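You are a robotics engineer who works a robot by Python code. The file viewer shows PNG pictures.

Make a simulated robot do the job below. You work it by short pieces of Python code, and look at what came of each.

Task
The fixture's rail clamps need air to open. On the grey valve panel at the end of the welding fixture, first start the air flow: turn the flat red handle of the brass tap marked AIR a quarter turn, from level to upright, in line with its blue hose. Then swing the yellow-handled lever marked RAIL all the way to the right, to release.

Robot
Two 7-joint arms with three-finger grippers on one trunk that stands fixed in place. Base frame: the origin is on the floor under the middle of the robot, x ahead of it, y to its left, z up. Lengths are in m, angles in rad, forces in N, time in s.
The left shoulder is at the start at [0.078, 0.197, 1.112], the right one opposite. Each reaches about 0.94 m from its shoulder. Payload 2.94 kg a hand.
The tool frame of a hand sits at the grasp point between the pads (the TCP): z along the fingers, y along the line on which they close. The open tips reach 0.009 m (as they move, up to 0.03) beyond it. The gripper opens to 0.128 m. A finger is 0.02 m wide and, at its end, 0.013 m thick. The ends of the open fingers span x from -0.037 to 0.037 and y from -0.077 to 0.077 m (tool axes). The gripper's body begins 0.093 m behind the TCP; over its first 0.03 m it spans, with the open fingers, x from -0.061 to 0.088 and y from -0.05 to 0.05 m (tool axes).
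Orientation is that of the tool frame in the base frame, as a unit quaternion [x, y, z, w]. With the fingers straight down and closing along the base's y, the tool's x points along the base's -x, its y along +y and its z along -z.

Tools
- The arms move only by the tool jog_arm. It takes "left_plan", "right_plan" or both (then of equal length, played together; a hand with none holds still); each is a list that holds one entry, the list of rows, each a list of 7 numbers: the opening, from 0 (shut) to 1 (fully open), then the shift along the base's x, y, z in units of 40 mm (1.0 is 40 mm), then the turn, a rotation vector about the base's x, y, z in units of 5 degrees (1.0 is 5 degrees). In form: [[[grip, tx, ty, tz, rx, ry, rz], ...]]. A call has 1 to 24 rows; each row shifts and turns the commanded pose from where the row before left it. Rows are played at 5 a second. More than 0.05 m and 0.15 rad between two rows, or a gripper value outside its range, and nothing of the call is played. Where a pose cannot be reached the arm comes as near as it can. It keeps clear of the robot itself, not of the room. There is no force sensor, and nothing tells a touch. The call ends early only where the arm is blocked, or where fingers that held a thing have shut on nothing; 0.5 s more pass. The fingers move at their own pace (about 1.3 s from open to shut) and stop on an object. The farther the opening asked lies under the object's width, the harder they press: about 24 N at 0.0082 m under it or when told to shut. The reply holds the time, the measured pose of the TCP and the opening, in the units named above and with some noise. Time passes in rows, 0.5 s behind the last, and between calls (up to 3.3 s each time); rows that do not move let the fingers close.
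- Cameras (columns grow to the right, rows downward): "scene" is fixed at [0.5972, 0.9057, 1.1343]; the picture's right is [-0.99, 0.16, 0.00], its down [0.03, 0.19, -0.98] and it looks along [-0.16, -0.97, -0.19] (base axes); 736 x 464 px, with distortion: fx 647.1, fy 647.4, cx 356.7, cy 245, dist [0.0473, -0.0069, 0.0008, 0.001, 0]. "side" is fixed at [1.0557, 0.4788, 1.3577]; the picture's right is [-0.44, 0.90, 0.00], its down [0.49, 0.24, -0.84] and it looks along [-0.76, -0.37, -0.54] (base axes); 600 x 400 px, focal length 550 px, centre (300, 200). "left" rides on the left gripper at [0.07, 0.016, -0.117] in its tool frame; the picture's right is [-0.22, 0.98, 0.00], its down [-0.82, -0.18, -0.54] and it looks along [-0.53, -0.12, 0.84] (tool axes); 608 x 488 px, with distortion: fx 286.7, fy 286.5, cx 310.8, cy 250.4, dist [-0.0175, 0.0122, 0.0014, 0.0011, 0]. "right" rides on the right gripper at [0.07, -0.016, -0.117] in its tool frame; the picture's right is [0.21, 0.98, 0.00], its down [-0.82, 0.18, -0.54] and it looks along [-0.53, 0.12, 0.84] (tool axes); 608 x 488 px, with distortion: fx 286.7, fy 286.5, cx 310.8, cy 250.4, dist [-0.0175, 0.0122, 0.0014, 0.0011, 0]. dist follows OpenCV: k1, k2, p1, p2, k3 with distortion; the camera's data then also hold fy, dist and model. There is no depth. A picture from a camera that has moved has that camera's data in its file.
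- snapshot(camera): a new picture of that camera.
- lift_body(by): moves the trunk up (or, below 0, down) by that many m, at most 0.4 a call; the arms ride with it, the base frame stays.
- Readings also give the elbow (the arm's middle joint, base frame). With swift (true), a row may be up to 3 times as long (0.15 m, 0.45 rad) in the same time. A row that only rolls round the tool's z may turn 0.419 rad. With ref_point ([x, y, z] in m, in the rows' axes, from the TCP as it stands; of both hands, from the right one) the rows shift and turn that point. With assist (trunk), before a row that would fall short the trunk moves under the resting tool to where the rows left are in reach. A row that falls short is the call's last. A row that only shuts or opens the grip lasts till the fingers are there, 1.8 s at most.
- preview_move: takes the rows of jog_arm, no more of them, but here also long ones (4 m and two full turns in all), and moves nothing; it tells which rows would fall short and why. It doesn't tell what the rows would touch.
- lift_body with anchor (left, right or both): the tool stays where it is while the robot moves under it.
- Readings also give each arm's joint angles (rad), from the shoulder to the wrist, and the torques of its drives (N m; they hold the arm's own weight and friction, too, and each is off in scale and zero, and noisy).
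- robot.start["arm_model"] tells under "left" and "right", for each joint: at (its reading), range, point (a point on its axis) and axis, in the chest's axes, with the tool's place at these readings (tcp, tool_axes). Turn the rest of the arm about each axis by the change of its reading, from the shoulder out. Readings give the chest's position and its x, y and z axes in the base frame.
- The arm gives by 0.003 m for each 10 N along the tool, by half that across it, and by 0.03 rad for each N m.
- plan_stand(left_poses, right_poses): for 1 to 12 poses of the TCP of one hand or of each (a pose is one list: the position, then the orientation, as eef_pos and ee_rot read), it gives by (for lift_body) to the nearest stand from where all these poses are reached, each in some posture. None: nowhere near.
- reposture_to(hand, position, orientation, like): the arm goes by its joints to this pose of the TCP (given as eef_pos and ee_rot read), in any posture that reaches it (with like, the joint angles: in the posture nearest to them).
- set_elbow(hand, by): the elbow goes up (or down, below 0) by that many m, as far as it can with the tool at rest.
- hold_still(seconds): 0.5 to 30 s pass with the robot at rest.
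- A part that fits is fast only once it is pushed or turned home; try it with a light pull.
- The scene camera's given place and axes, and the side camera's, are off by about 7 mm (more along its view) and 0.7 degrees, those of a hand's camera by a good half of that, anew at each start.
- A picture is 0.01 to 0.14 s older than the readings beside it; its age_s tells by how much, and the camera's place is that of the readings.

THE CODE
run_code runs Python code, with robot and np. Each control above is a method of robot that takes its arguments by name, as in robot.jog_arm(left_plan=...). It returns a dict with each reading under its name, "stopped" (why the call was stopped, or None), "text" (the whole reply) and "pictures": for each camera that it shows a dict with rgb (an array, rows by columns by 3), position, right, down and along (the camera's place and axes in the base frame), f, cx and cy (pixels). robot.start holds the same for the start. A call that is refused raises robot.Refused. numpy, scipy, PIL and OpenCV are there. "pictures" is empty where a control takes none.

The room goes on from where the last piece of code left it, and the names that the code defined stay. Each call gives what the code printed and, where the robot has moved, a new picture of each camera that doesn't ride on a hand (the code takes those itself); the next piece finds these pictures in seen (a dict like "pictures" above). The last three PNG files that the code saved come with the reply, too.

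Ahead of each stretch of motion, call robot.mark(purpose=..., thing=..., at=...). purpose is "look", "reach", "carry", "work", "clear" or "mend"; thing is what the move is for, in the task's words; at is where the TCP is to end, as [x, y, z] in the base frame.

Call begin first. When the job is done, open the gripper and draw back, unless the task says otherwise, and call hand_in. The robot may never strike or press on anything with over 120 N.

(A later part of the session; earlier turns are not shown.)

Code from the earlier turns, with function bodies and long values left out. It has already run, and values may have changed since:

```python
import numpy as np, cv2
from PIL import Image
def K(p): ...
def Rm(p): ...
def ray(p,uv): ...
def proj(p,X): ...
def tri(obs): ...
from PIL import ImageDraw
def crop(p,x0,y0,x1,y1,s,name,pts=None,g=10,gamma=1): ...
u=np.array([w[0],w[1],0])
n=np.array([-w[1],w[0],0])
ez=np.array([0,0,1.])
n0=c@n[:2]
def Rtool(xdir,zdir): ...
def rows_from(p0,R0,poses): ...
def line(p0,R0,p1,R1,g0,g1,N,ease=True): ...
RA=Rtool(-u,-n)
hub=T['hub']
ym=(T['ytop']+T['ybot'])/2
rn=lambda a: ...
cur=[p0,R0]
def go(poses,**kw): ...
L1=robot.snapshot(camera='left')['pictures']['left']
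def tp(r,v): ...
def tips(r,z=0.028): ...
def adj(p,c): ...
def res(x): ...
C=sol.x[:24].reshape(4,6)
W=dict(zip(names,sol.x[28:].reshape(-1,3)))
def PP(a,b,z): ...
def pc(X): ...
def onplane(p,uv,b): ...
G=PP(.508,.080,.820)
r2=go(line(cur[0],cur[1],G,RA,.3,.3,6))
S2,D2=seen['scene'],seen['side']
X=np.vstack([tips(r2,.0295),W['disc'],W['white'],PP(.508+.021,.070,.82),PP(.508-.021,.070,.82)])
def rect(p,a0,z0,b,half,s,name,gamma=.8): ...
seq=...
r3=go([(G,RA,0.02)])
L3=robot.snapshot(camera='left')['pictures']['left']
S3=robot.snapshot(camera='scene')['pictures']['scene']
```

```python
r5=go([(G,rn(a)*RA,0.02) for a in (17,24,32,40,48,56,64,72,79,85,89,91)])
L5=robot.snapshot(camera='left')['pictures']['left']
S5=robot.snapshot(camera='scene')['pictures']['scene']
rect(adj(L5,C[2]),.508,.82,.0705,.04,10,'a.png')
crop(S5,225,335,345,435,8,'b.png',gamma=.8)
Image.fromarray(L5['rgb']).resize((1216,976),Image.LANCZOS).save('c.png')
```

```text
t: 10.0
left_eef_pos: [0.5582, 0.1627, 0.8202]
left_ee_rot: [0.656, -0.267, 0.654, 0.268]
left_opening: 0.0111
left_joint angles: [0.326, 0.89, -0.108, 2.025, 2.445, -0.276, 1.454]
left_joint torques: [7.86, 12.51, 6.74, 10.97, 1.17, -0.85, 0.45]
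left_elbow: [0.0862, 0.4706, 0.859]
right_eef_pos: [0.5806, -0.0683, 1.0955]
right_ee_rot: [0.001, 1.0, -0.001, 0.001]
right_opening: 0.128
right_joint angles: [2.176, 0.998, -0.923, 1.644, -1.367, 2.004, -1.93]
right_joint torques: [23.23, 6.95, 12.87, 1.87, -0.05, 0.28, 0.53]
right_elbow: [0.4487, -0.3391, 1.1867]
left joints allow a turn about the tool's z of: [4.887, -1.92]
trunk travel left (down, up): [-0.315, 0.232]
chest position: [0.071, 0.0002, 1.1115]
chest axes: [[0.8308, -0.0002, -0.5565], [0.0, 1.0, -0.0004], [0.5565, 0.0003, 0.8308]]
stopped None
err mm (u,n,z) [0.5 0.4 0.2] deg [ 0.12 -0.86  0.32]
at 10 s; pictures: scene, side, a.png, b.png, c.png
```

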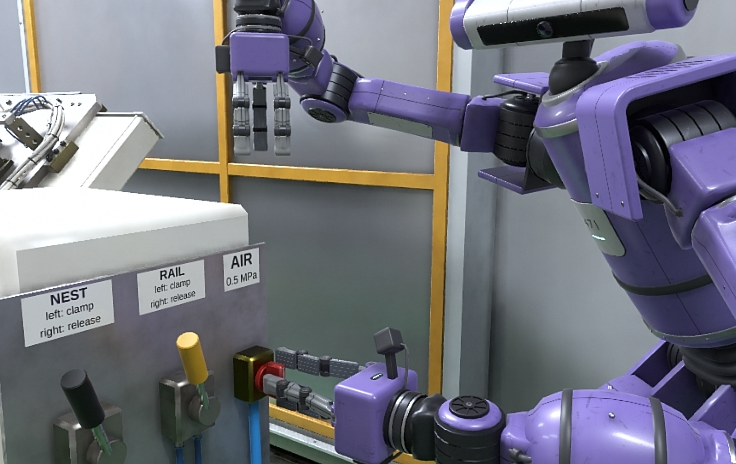

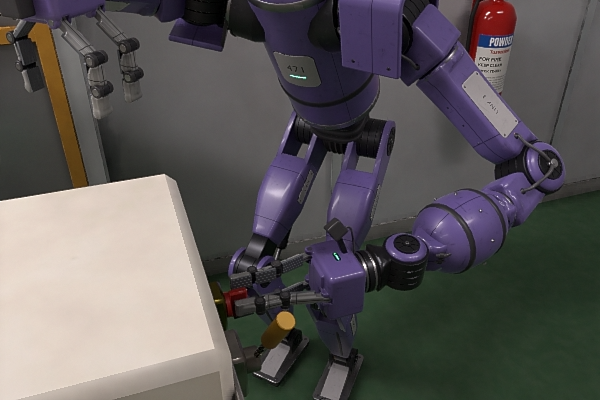

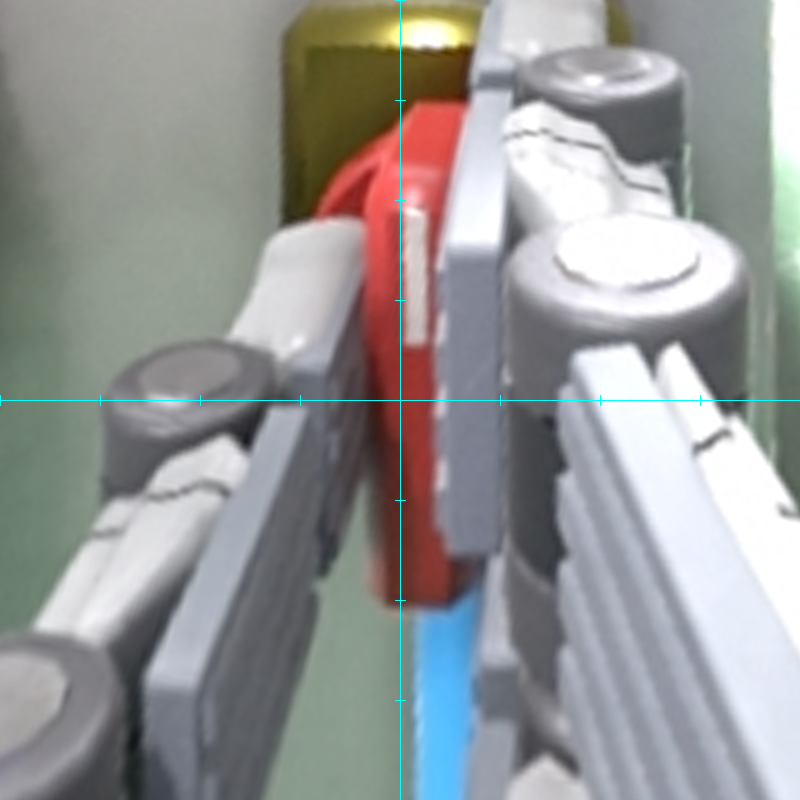

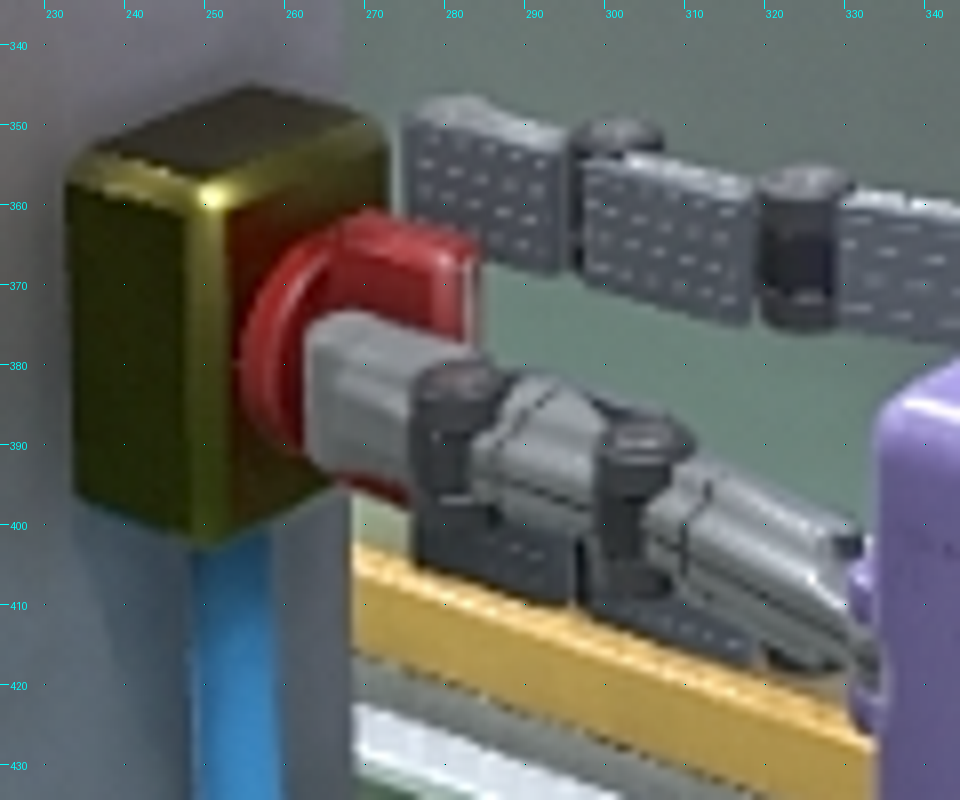

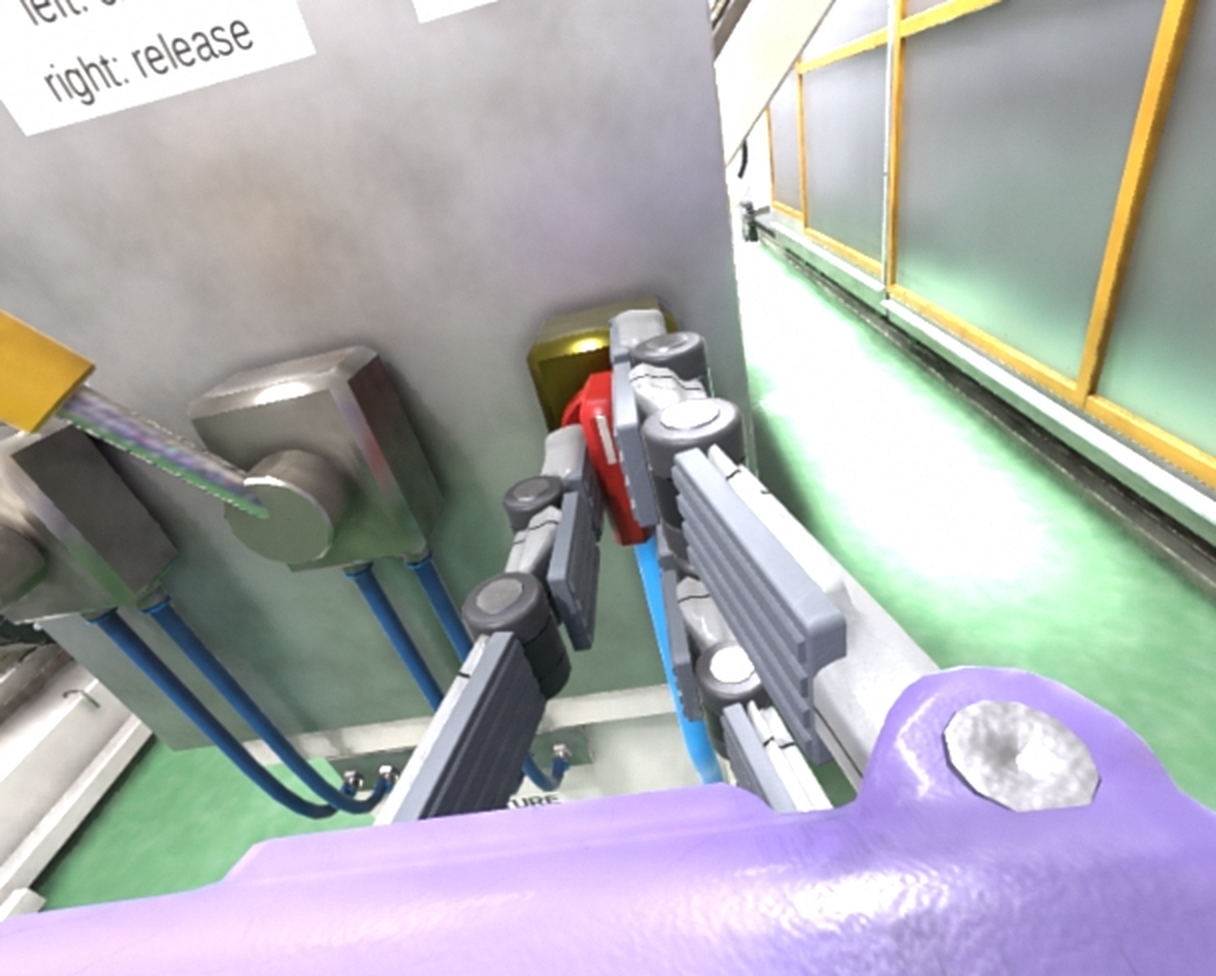

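```python
print(pc(onplane(adj(L5,C[2]),(140,259),.056)))
hub=PP(.6132,.056,.8205)
ym=(W['ytop']+W['ybot'])/2
GL=PP(ym@u-.0005,.088,ym[2]);RL=rn(115)*RA
preL=GL+n*.045
back=G+n*.028
robot.mark(purpose='clear',thing='flat red handle of the AIR tap',at=[float(x) for x in back])
go([(G,rn(91)*RA,.3),(G+n*.01,rn(91)*RA,.33),(back,rn(91)*RA,.36)])
robot.mark(purpose='reach',thing='yellow-handled RAIL lever',at=[float(x) for x in GL])
c0,c1,c2,c3=back,back+n*.05,preL+n*.035,preL
N=10;seq=[]
for i in range(1,N+1):
    t=i/N;p=(1-t)**3*c0+3*t*(1-t)**2*c1+3*t*t*(1-t)*c2+t**3*c3
    seq.append((p,rn(91+24*(3*t*t-2*t**3))*RA,.4));print(pc(p))
r6=go(seq)
L6=robot.snapshot(camera='left')['pictures']['left']
S6=robot.snapshot(camera='scene')['pictures']['scene']
X=np.vstack([tips(r6,.029),W['ytop'],W['ybot'],hub])
crop(L6,200,90,440,330,4,'a.png',proj(adj(L6,C[2]),X),g=20)
crop(S6,150,290,345,450,6,'b.png',gamma=.8)
Image.fromarray(L6['rgb']).resize((1216,976),Image.LANCZOS).save('c.png')
```

```text
[0.6111 0.056  0.8203]
t: 11.5
left_eef_pos: [0.5367, 0.1822, 0.8207]
left_ee_rot: [0.654, -0.263, 0.653, 0.276]
left_opening: 0.0459
left_joint angles: [0.243, 0.867, -0.03, 2.035, 2.468, -0.354, 1.435]
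left_joint torques: [5.87, 13.04, 6.13, 8.89, 0.71, -0.39, -0.01]
left_elbow: [0.0561, 0.4718, 0.8593]
right_eef_pos: [0.5804, -0.0688, 1.0957]
right_ee_rot: [0.001, 1.0, -0.001, 0.001]
right_opening: 0.128
right_joint angles: [2.176, 1.0, -0.923, 1.644, -1.367, 2.004, -1.93]
right_joint torques: [23.9, 6.74, 12.96, 1.95, -0.17, 0.27, 0.61]
right_elbow: [0.4487, -0.3391, 1.1867]
left joints allow a turn about the tool's z of: [4.887, -1.92]
trunk travel left (down, up): [-0.315, 0.232]
chest position: [0.0707, -0.0003, 1.1115]
chest axes: [[0.831, 0.0, -0.5563], [0.0, 1.0, 0.0], [0.5563, 0.0, 0.831]]
stopped None
err mm (u,n,z) [-0.8  1.4  0.7] deg [-0.33  0.01 -0.07]
[0.5119 0.1218 0.8221]
[0.5225 0.1332 0.8278]
[0.5382 0.1421 0.8363]
[0.5572 0.1485 0.8465]
[0.5779 0.1524 0.8576]
[0.5986 0.1537 0.8688]
[0.6176 0.1525 0.879 ]
[0.6333 0.1486 0.8874]
[0.6439 0.1422 0.8932]
[0.6478 0.133  0.8953]
t: 14.0
left_eef_pos: [0.6179, 0.2988, 0.8967]
left_ee_rot: [0.697, -0.123, 0.579, 0.405]
left_opening: 0.0509
left_joint angles: [0.377, 1.012, 0.199, 1.787, 2.466, -0.607, 2.112]
left_joint torques: [8.08, 19.58, 8.21, 7.27, 1.14, 0.18, 0.07]
left_elbow: [0.11, 0.5002, 0.8937]
right_eef_pos: [0.5803, -0.0686, 1.0958]
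right_ee_rot: [0.001, 1.0, -0.001, 0.002]
right_opening: 0.128
right_joint angles: [2.176, 0.998, -0.923, 1.646, -1.367, 2.004, -1.93]
right_joint torques: [23.07, 6.97, 12.97, 1.95, -0.02, 0.22, 0.5]
right_elbow: [0.4452, -0.3404, 1.1901]
left joints allow a turn about the tool's z of: [5.411, -1.047]
trunk travel left (down, up): [-0.315, 0.232]
chest position: [0.0706, -0.0001, 1.1118]
chest axes: [[0.8312, 0.0, -0.556], [0.0, 1.0, -0.0001], [0.556, 0.0001, 0.8312]]
stopped None
err mm (u,n,z) [-0.6  0.8  1.4] deg [ 0.1  -0.04 -0.23]
at 14 s; pictures: scene, side, a.png, b.png, c.png
```

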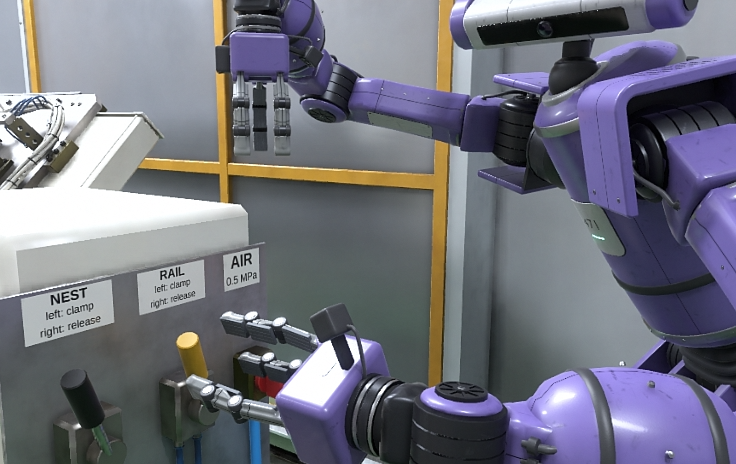

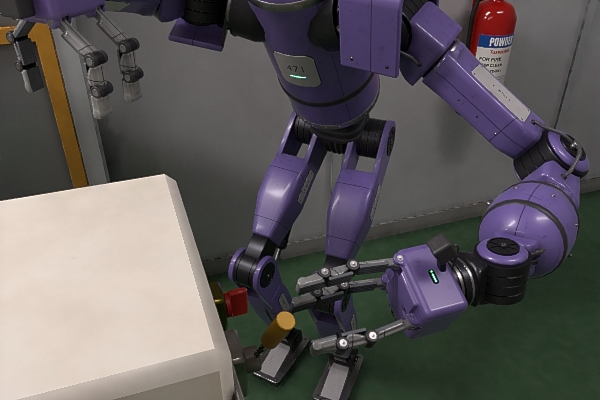

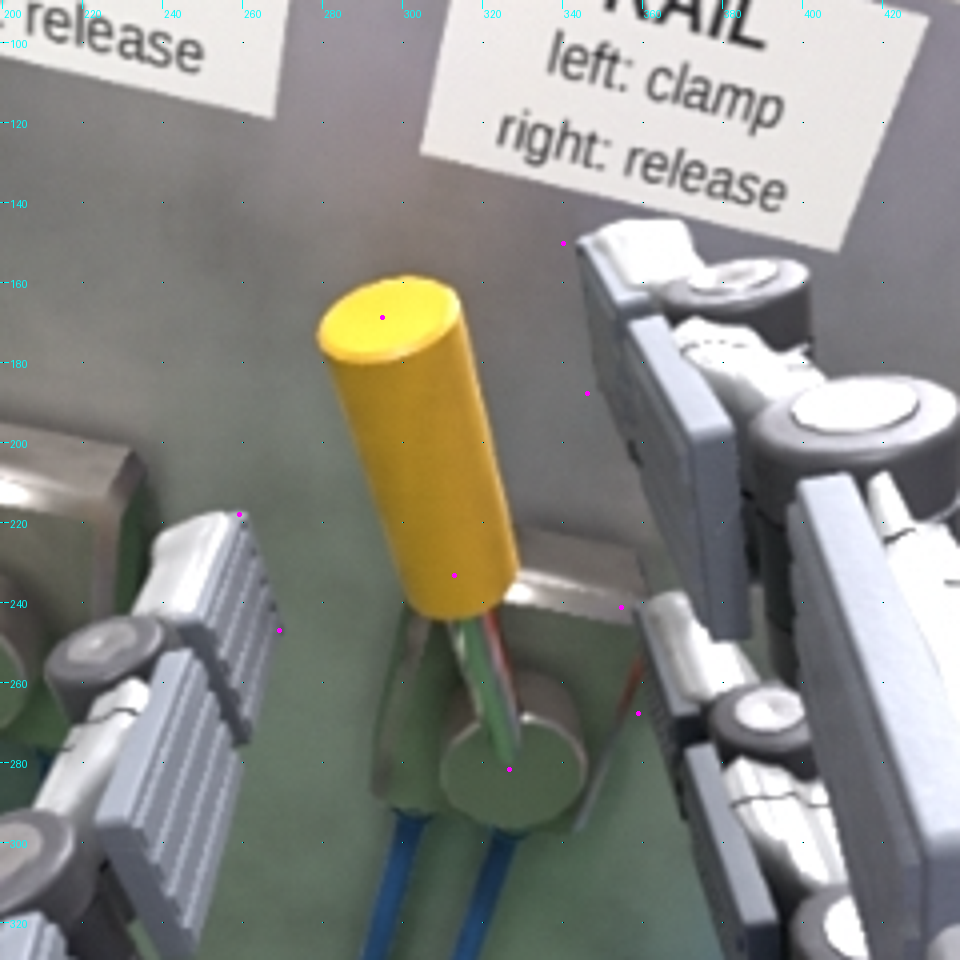

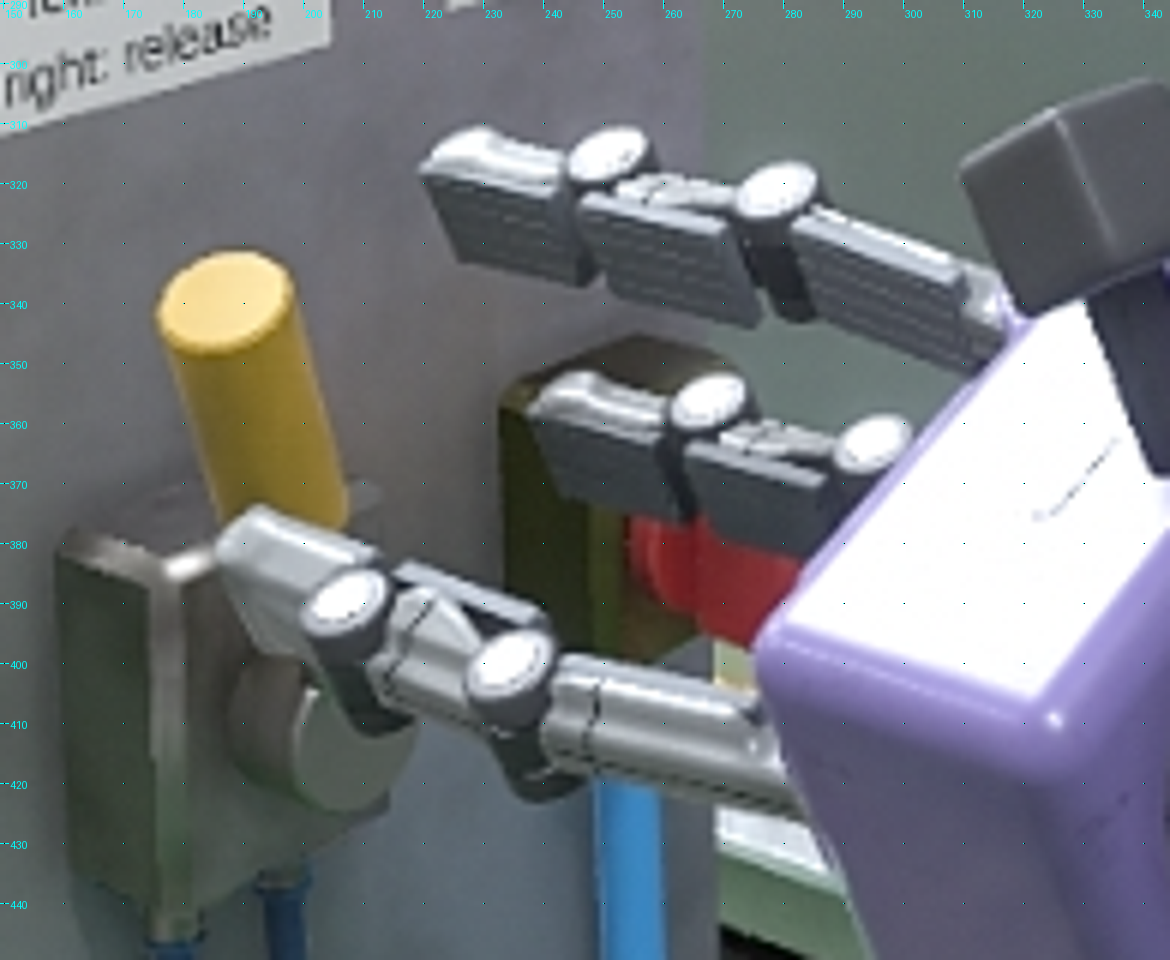

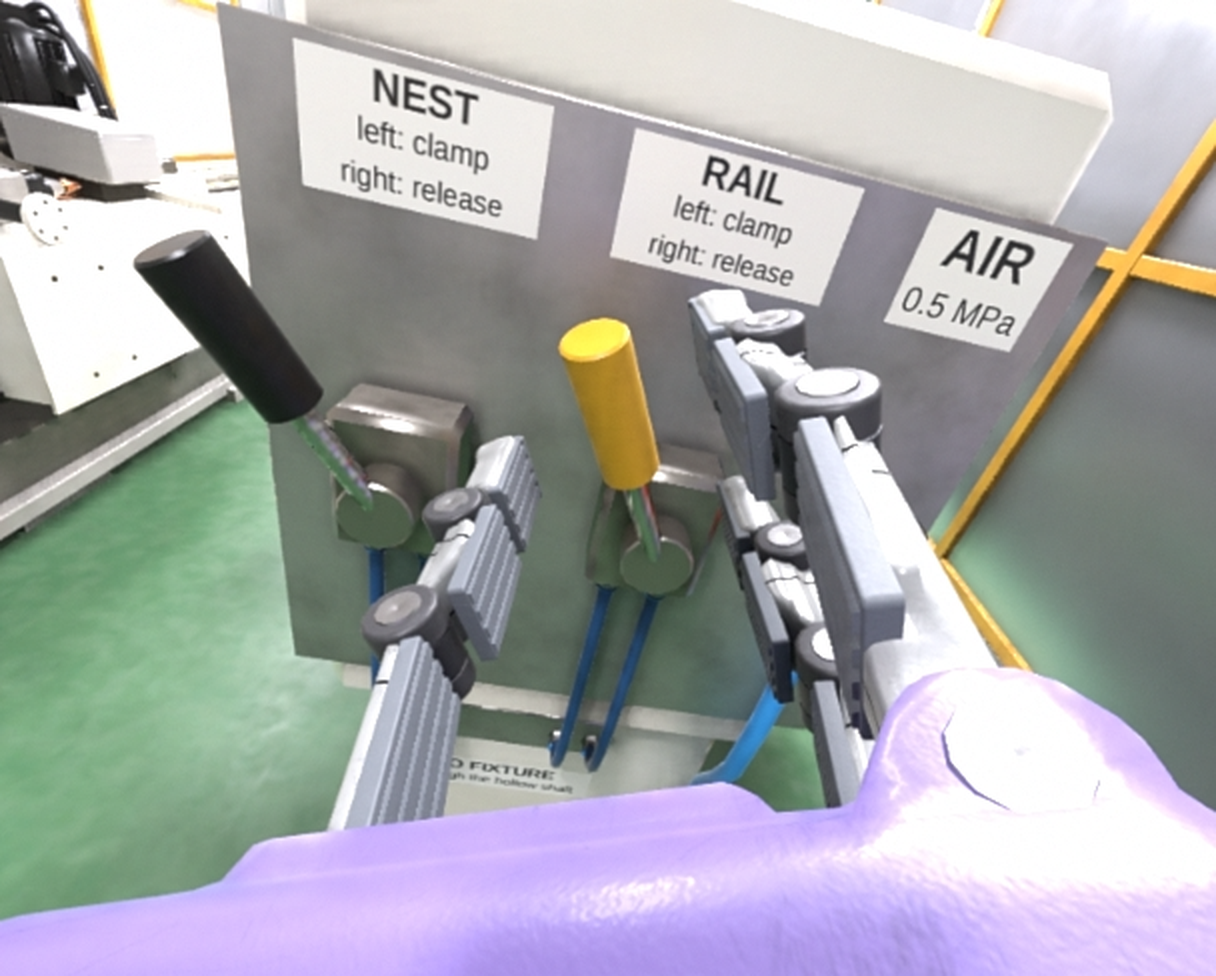

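```python
D6=seen['side']
def hbox(a):
    c=PP(.5075,0,.82);return np.array([c+n*b+rn(a).apply(-u*x+ez*y) for b in(.046,.070) for x in(-.022,.022) for y in(-.0055,.0055)])
crop(D6,205,270,275,335,12,'a.png',proj(adj(D6,C[1]),hbox(90)),gamma=.6)
R6=robot.snapshot(camera='right')['pictures']['right']
crop(R6,425,135,495,200,12,'b.png',proj(adj(R6,C[3]),hbox(90)),gamma=.8)
```

```text
at 14 s; pictures: a.png, b.png
```

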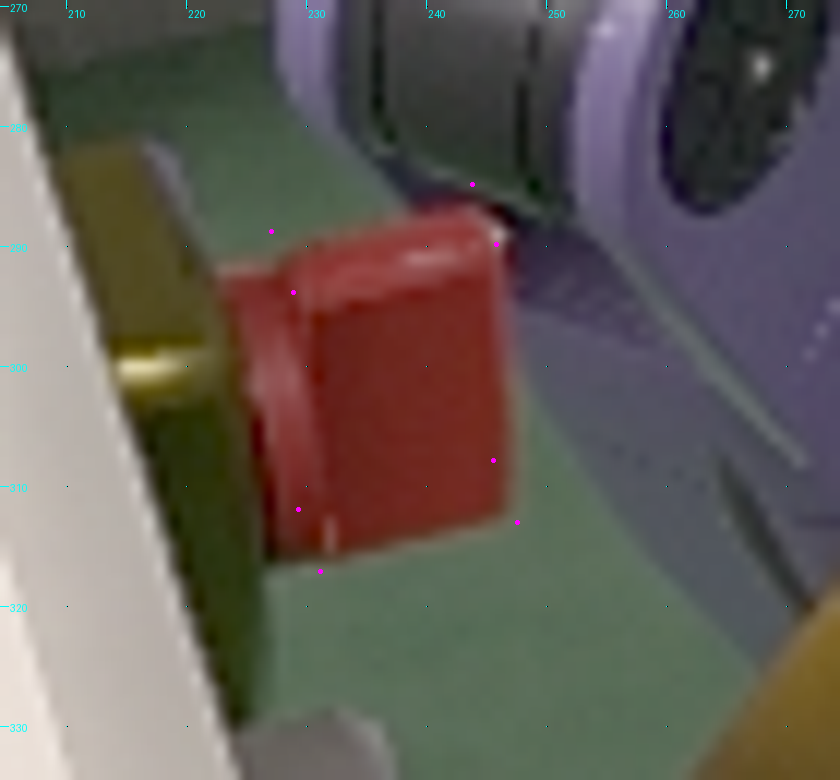

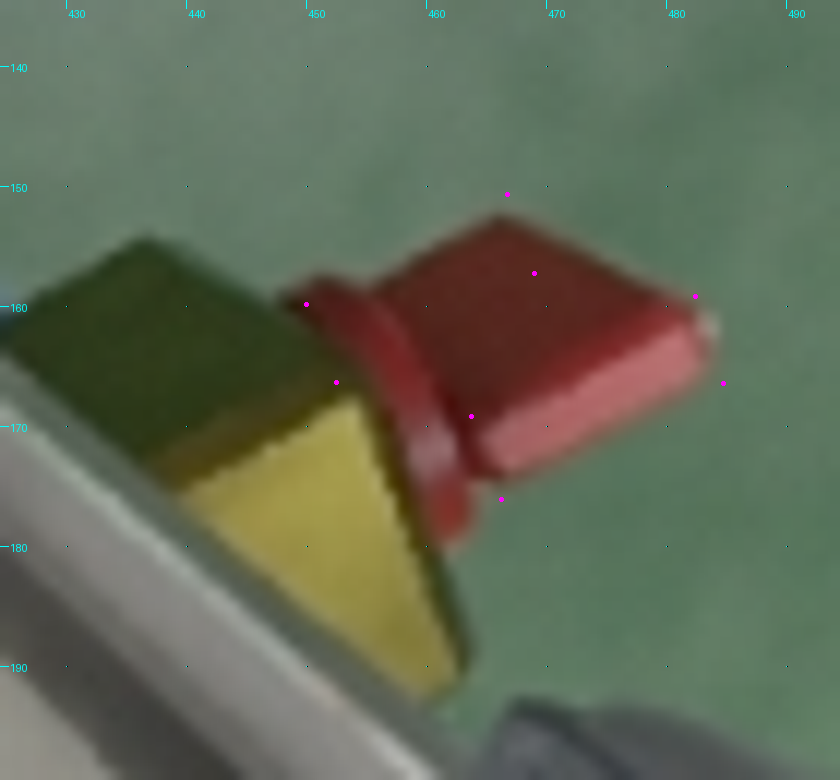

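```python
hub=PP(.6125,.056,.8205)
GL=PP(.6473,.088,.8950)
robot.mark(purpose='reach',thing='yellow-handled RAIL lever',at=[float(x) for x in GL])
r7=go(line(cur[0],cur[1],GL,RL,.4,.36,4)+[(GL,RL,.09)])
def sw(a,g=.09): return (hub+rn(-a).apply(GL-hub),rn(-a)*RL,g)
if r7['stopped'] is None and 0.017<r7['left_opening']<0.027:
    robot.mark(purpose='work',thing='yellow-handled RAIL lever',at=[float(x) for x in sw(50)[0]])
    r8=go([sw(a) for a in (2,6,11,16,21,26,31,36,41,45,48)])
L8=robot.snapshot(camera='left')['pictures']['left']
S8=robot.snapshot(camera='scene')['pictures']['scene']
crop(S8,150,290,345,450,6,'b.png',gamma=.8)
Image.fromarray(L8['rgb']).resize((1216,976),Image.LANCZOS).save('c.png')
```

```text
t: 15.7
left_eef_pos: [0.6506, 0.2667, 0.8951]
left_ee_rot: [0.697, -0.124, 0.58, 0.402]
left_opening: 0.0216
left_joint angles: [0.503, 1.016, 0.08, 1.763, 2.419, -0.531, 2.142]
left_joint torques: [11.26, 19.28, 8.34, 7.92, 1.17, -0.1, 0.12]
left_elbow: [0.151, 0.4928, 0.8874]
right_eef_pos: [0.5804, -0.0686, 1.0957]
right_ee_rot: [0.001, 1.0, -0.001, 0.001]
right_opening: 0.128
right_joint angles: [2.176, 0.998, -0.923, 1.644, -1.367, 2.004, -1.93]
right_joint torques: [23.22, 7.42, 13.17, 1.71, -0.08, 0.28, 0.54]
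right_elbow: [0.4452, -0.3404, 1.1901]
left joints allow a turn about the tool's z of: [5.411, -1.222]
trunk travel left (down, up): [-0.315, 0.232]
chest position: [0.0707, -0.0001, 1.1118]
chest axes: [[0.8311, -0.0001, -0.5561], [0.0, 1.0, -0.0001], [0.5561, 0.0001, 0.8311]]
stopped None
err mm (u,n,z) [ 0.1 -0.   0.1] deg [ 0.18 -0.36 -0.06]
t: 18.6
left_eef_pos: [0.6039, 0.2186, 0.8958]
left_ee_rot: [0.586, -0.395, 0.695, 0.13]
left_opening: 0.0216
left_joint angles: [0.405, 0.873, 0.154, 1.981, 2.068, -0.492, 1.567]
left_joint torques: [9.35, 15.11, 6.8, 9.17, 1.26, -0.26, -0.02]
left_elbow: [0.1086, 0.4691, 0.8534]
right_eef_pos: [0.5807, -0.0685, 1.0955]
right_ee_rot: [0.001, 1.0, -0.001, 0.001]
right_opening: 0.128
right_joint angles: [2.176, 0.998, -0.923, 1.646, -1.367, 2.004, -1.93]
right_joint torques: [23.03, 7.67, 12.77, 1.79, -0.12, 0.26, 0.49]
right_elbow: [0.4452, -0.3404, 1.1901]
left joints allow a turn about the tool's z of: [4.712, -2.094]
trunk travel left (down, up): [-0.315, 0.232]
chest position: [0.071, -0.0001, 1.1117]
chest axes: [[0.831, -0.0001, -0.5563], [0.0, 1.0, -0.0001], [0.5563, 0.0001, 0.831]]
stopped None
err mm (u,n,z) [-0.  -0.7 -0.4] deg [-0.03 -0.39  0.17]
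at 19 s; pictures: scene, side, b.png, c.png
```

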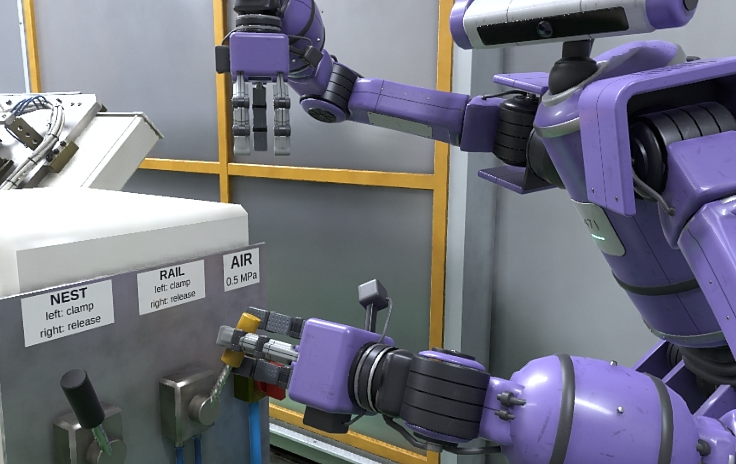

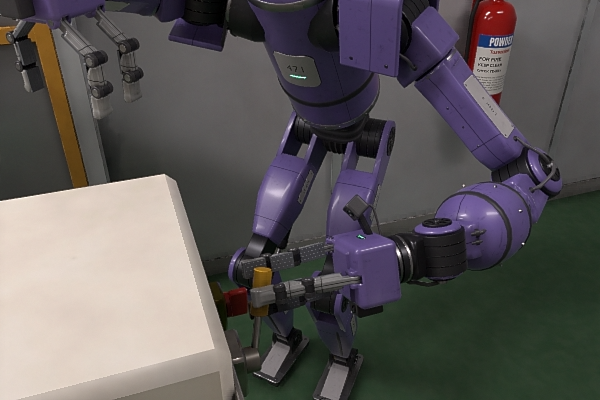

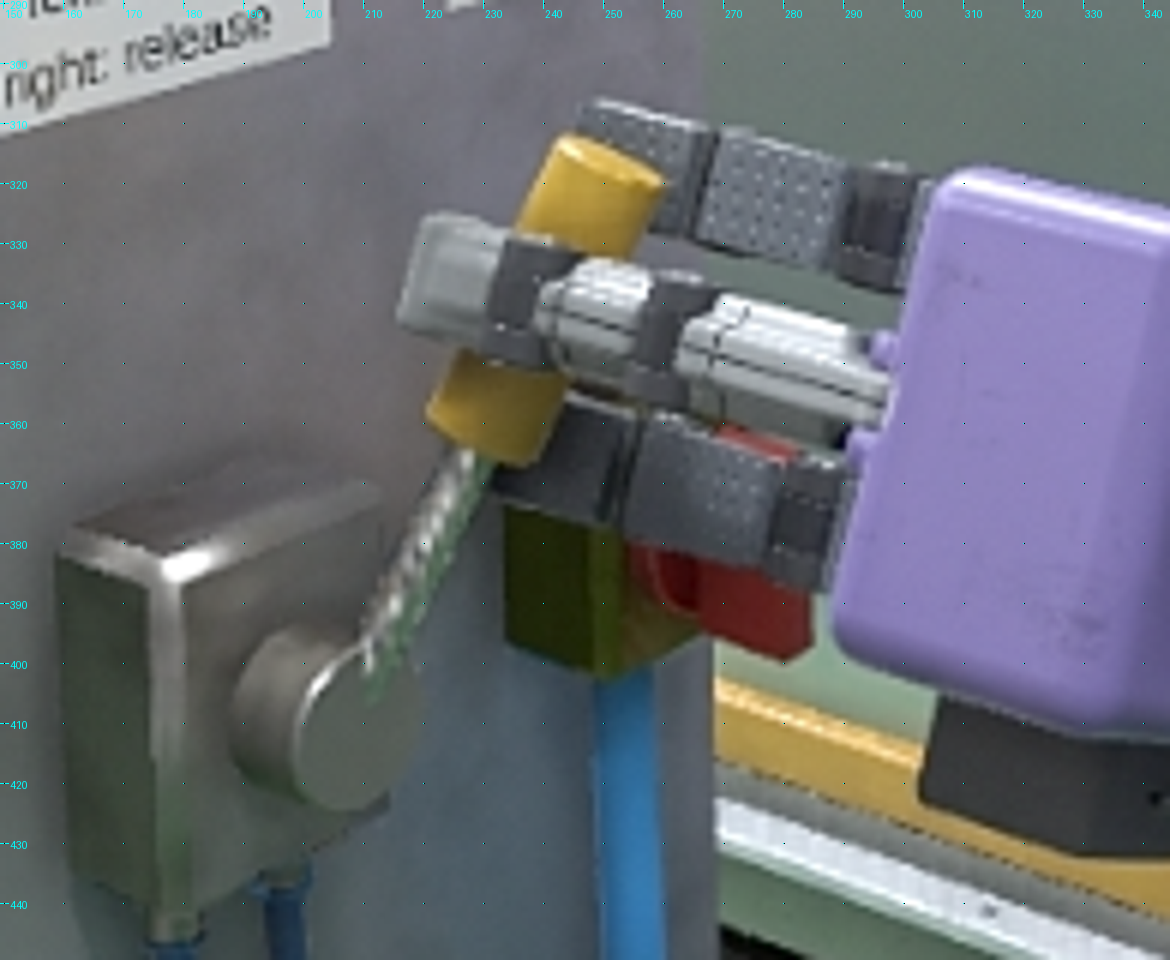

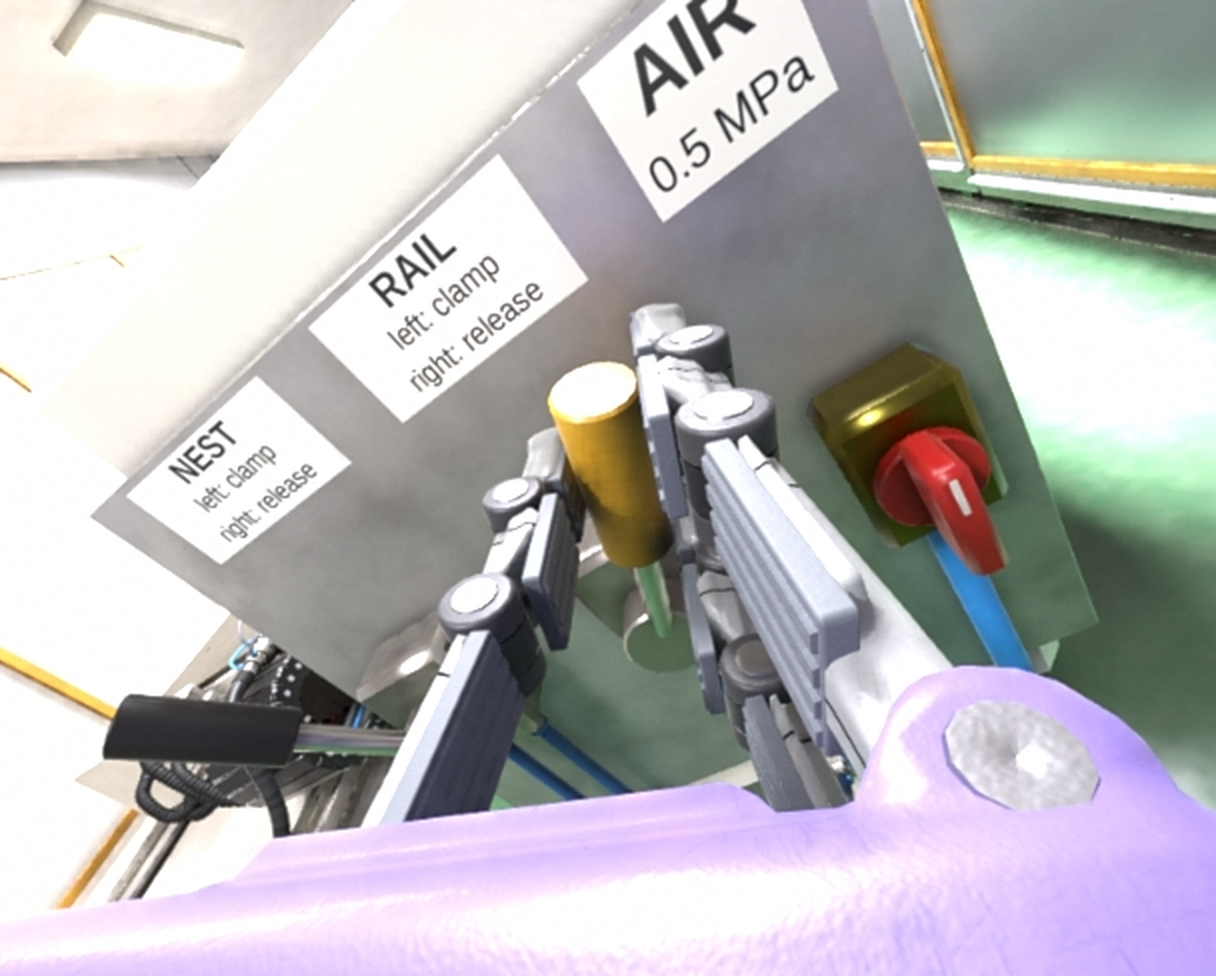

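```python
r9=go([sw(a) for a in (50,52)])
L9=robot.snapshot(camera='left')['pictures']['left']
S9=robot.snapshot(camera='scene')['pictures']['scene']
D9=robot.snapshot(camera='side')['pictures']['side'];D8=seen['side']
yt=PP(.6585,.0803,.9194)
X=np.array([hub+rn(-a).apply(yt-hub) for a in (46,48,50,52,54)])
crop(L8,255,160,345,240,10,'a.png',proj(adj(L8,C[2]),X))
crop(L9,255,160,345,240,10,'b.png',proj(adj(L9,C[2]),X))
```

```text
t: 19.3
left_eef_pos: [0.6009, 0.217, 0.8942]
left_ee_rot: [0.576, -0.406, 0.7, 0.114]
left_opening: 0.022
left_joint angles: [0.401, 0.855, 0.161, 1.984, 2.054, -0.497, 1.524]
left_joint torques: [7.69, 15.26, 4.59, 12.32, 0.65, -1.62, -0.72]
left_elbow: [0.1092, 0.4622, 0.8477]
right_eef_pos: [0.5801, -0.0672, 1.0958]
right_ee_rot: [0.001, 1.0, -0.001, 0.001]
right_opening: 0.128
right_joint angles: [2.176, 0.998, -0.923, 1.644, -1.367, 2.004, -1.93]
right_joint torques: [22.67, 7.12, 13.04, 2.44, -0.06, 0.23, 0.54]
right_elbow: [0.4452, -0.3404, 1.1901]
left joints allow a turn about the tool's z of: [4.712, -2.094]
trunk travel left (down, up): [-0.315, 0.232]
chest position: [0.0714, 0.0002, 1.1117]
chest axes: [[0.8307, -0.0002, -0.5567], [0.0, 1.0, -0.0004], [0.5567, 0.0003, 0.8307]]
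stopped None
err mm (u,n,z) [1.9 0.3 0.4] deg [-0.37  1.07  0.32]
at 19 s; pictures: scene, side, a.png, b.png
```

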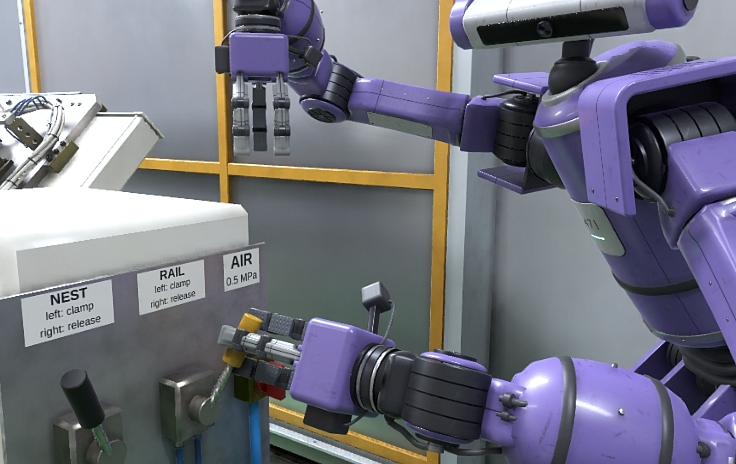

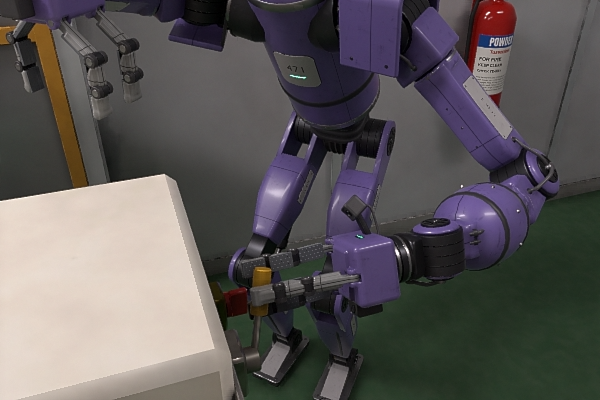

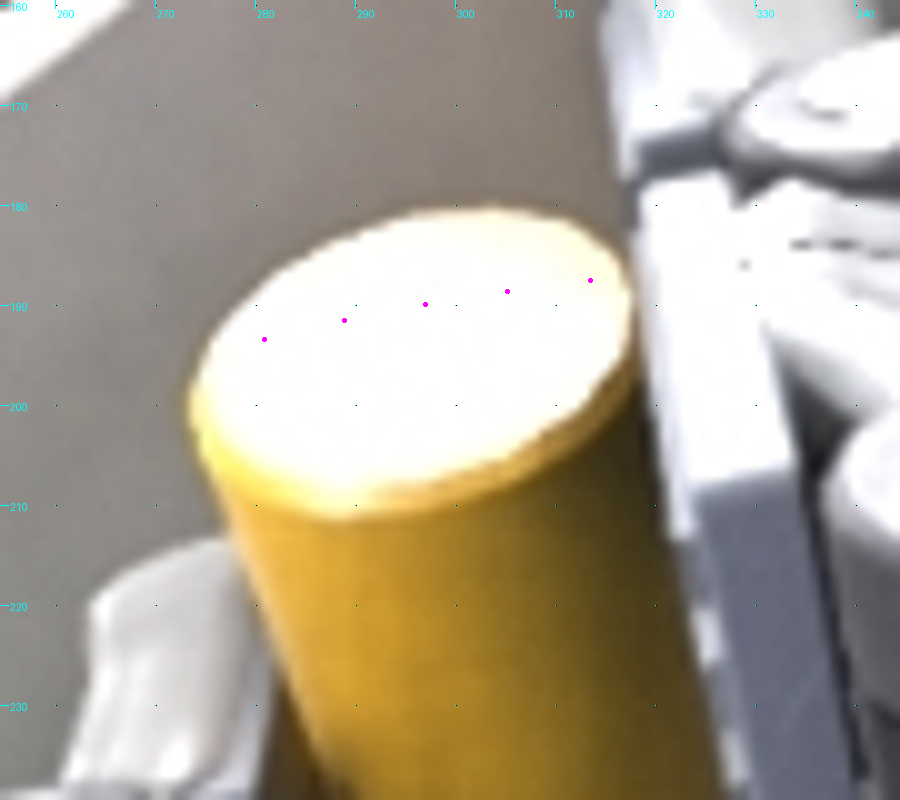

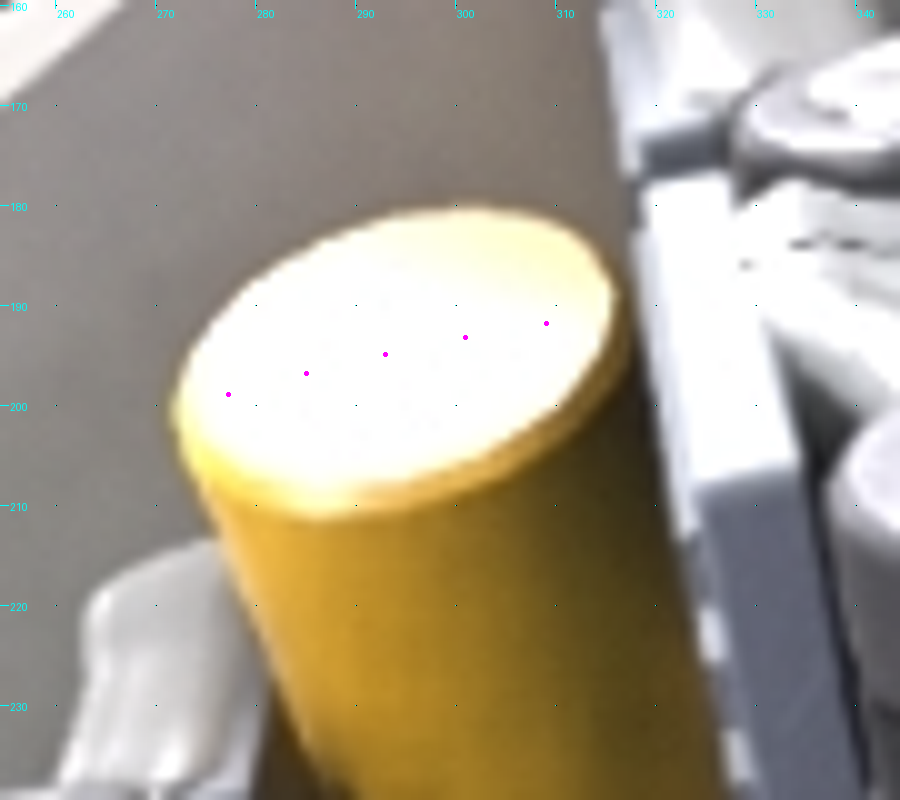

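```python
pe,Re,_=sw(51)
end=pe+n*.15
robot.mark(purpose='clear',thing='yellow-handled RAIL lever',at=[float(x) for x in end])
r10=go([(cur[0],cur[1],.36)]+[(pe+n*d,Re,g) for d,g in((.01,.4),(.03,.42),(.055,.5),(.08,.65),(.105,.8),(.125,.95),(.14,1),(.15,1))])
L10=robot.snapshot(camera='left')['pictures']['left']
S10=robot.snapshot(camera='scene')['pictures']['scene']
X=np.vstack([[hub+rn(-a).apply(yt-hub) for a in (46,50,54)],W['btop']])
crop(S10,40,290,345,464,4,'a.png',proj(adj(S10,C[0]),X),gamma=.8,g=20)
rect(adj(L10,C[2]),.5075,.82,.0705,.05,8,'b.png')
crop(L10,0,0,608,488,2,'c.png',proj(adj(L10,C[2]),X),g=100)
```

```text
t: 21.9
left_eef_pos: [0.4938, 0.3213, 0.8945]
left_ee_rot: [0.576, -0.409, 0.698, 0.115]
left_opening: 0.1281
left_joint angles: [0.079, 0.749, 0.531, 2.014, 2.286, -0.822, 1.337]
left_joint torques: [1.87, 15.14, 6.69, 7.52, 1.43, 0.28, 0.05]
left_elbow: [-0.0094, 0.4594, 0.861]
right_eef_pos: [0.5798, -0.0674, 1.0963]
right_ee_rot: [0.001, 1.0, -0.001, 0.002]
right_opening: 0.128
right_joint angles: [2.176, 0.998, -0.923, 1.644, -1.367, 2.004, -1.93]
right_joint torques: [23.61, 7.14, 12.71, 1.79, -0.18, 0.29, 0.54]
right_elbow: [0.4438, -0.3391, 1.1885]
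left joints allow a turn about the tool's z of: [4.538, -2.094]
trunk travel left (down, up): [-0.315, 0.232]
chest position: [0.0705, -0.0002, 1.1114]
chest axes: [[0.831, -0.0001, -0.5562], [0.0, 1.0, 0.0], [0.5562, 0.0, 0.831]]
stopped None
err mm (u,n,z) [-0.7 -0.2  0.1] deg [-0.08 -0.02  0.02]
at 22 s; pictures: scene, side, a.png, b.png, c.png
```

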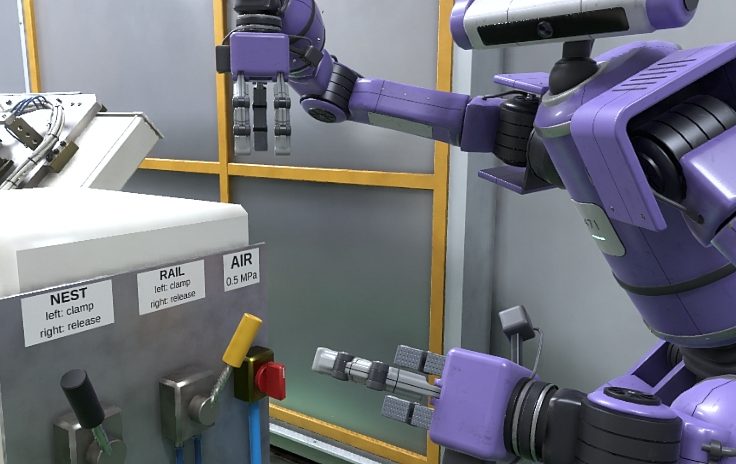

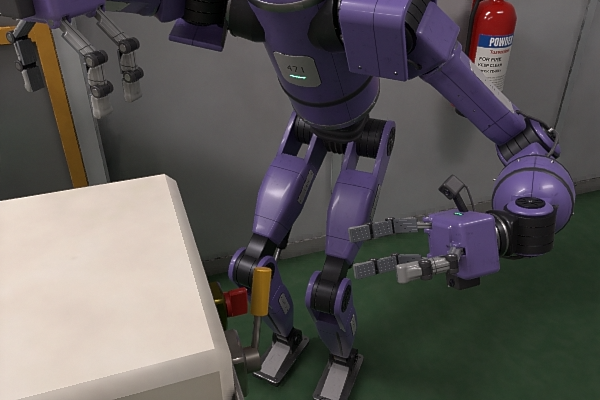

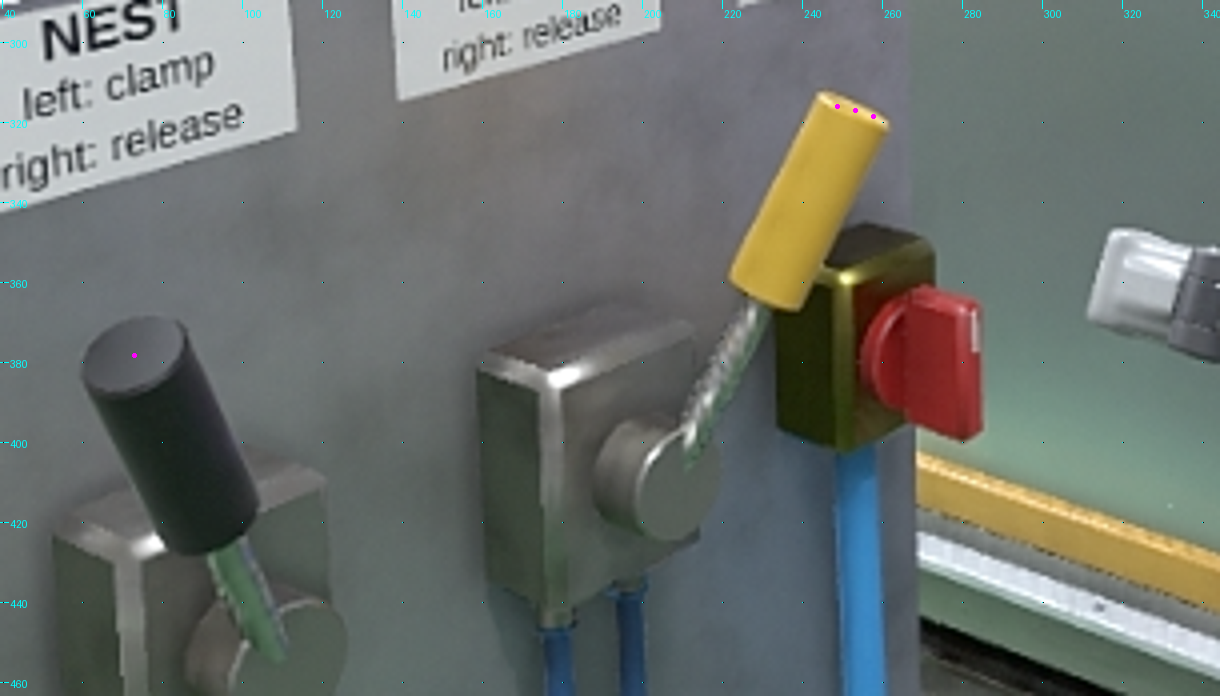

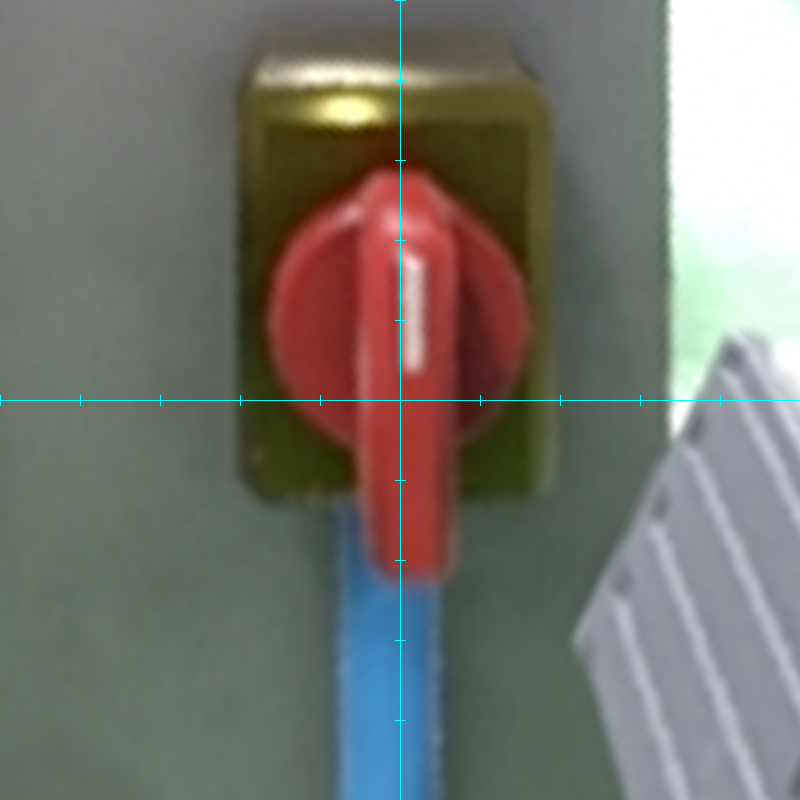

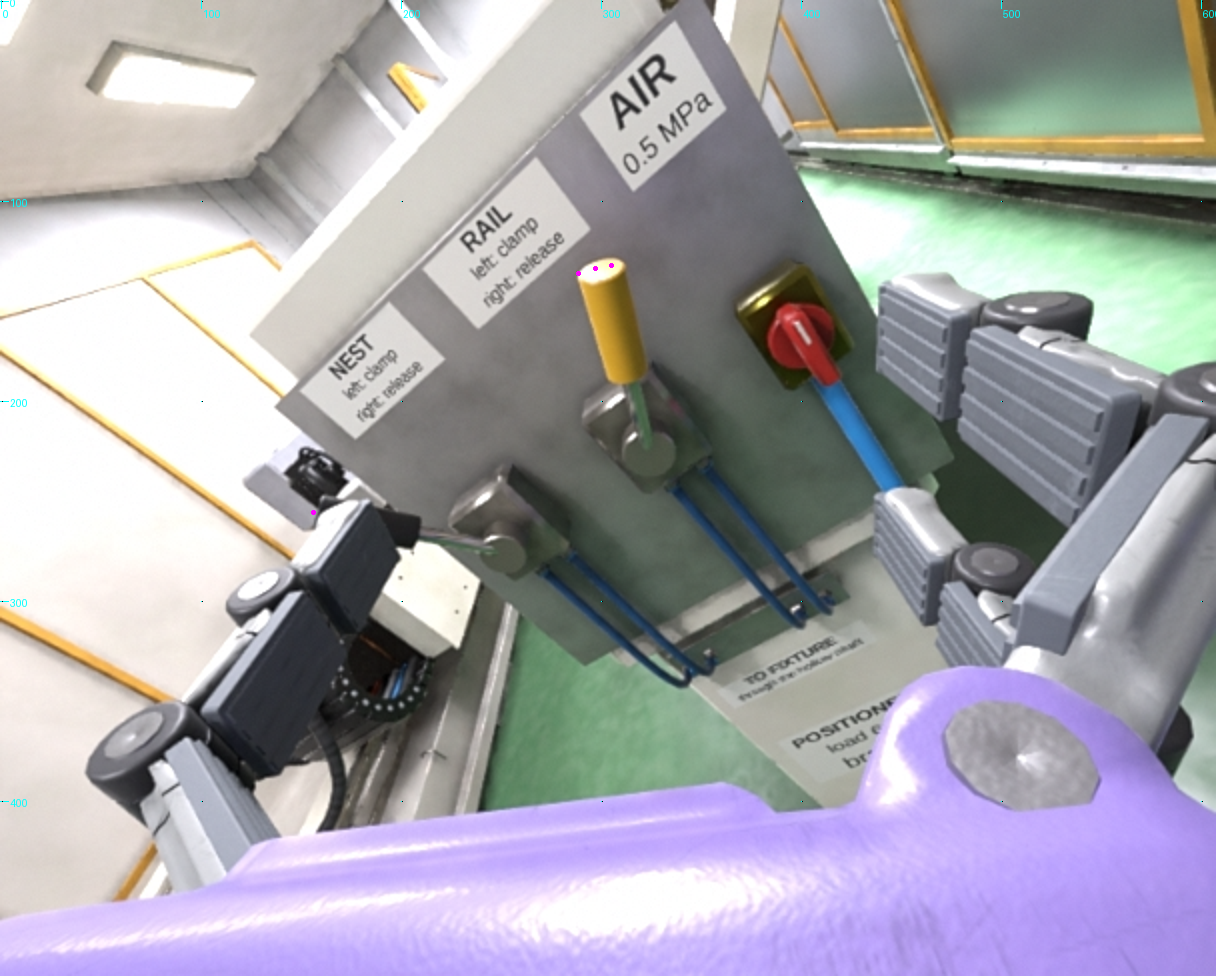

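Request:
hand_in()

```text
Handed in.
```

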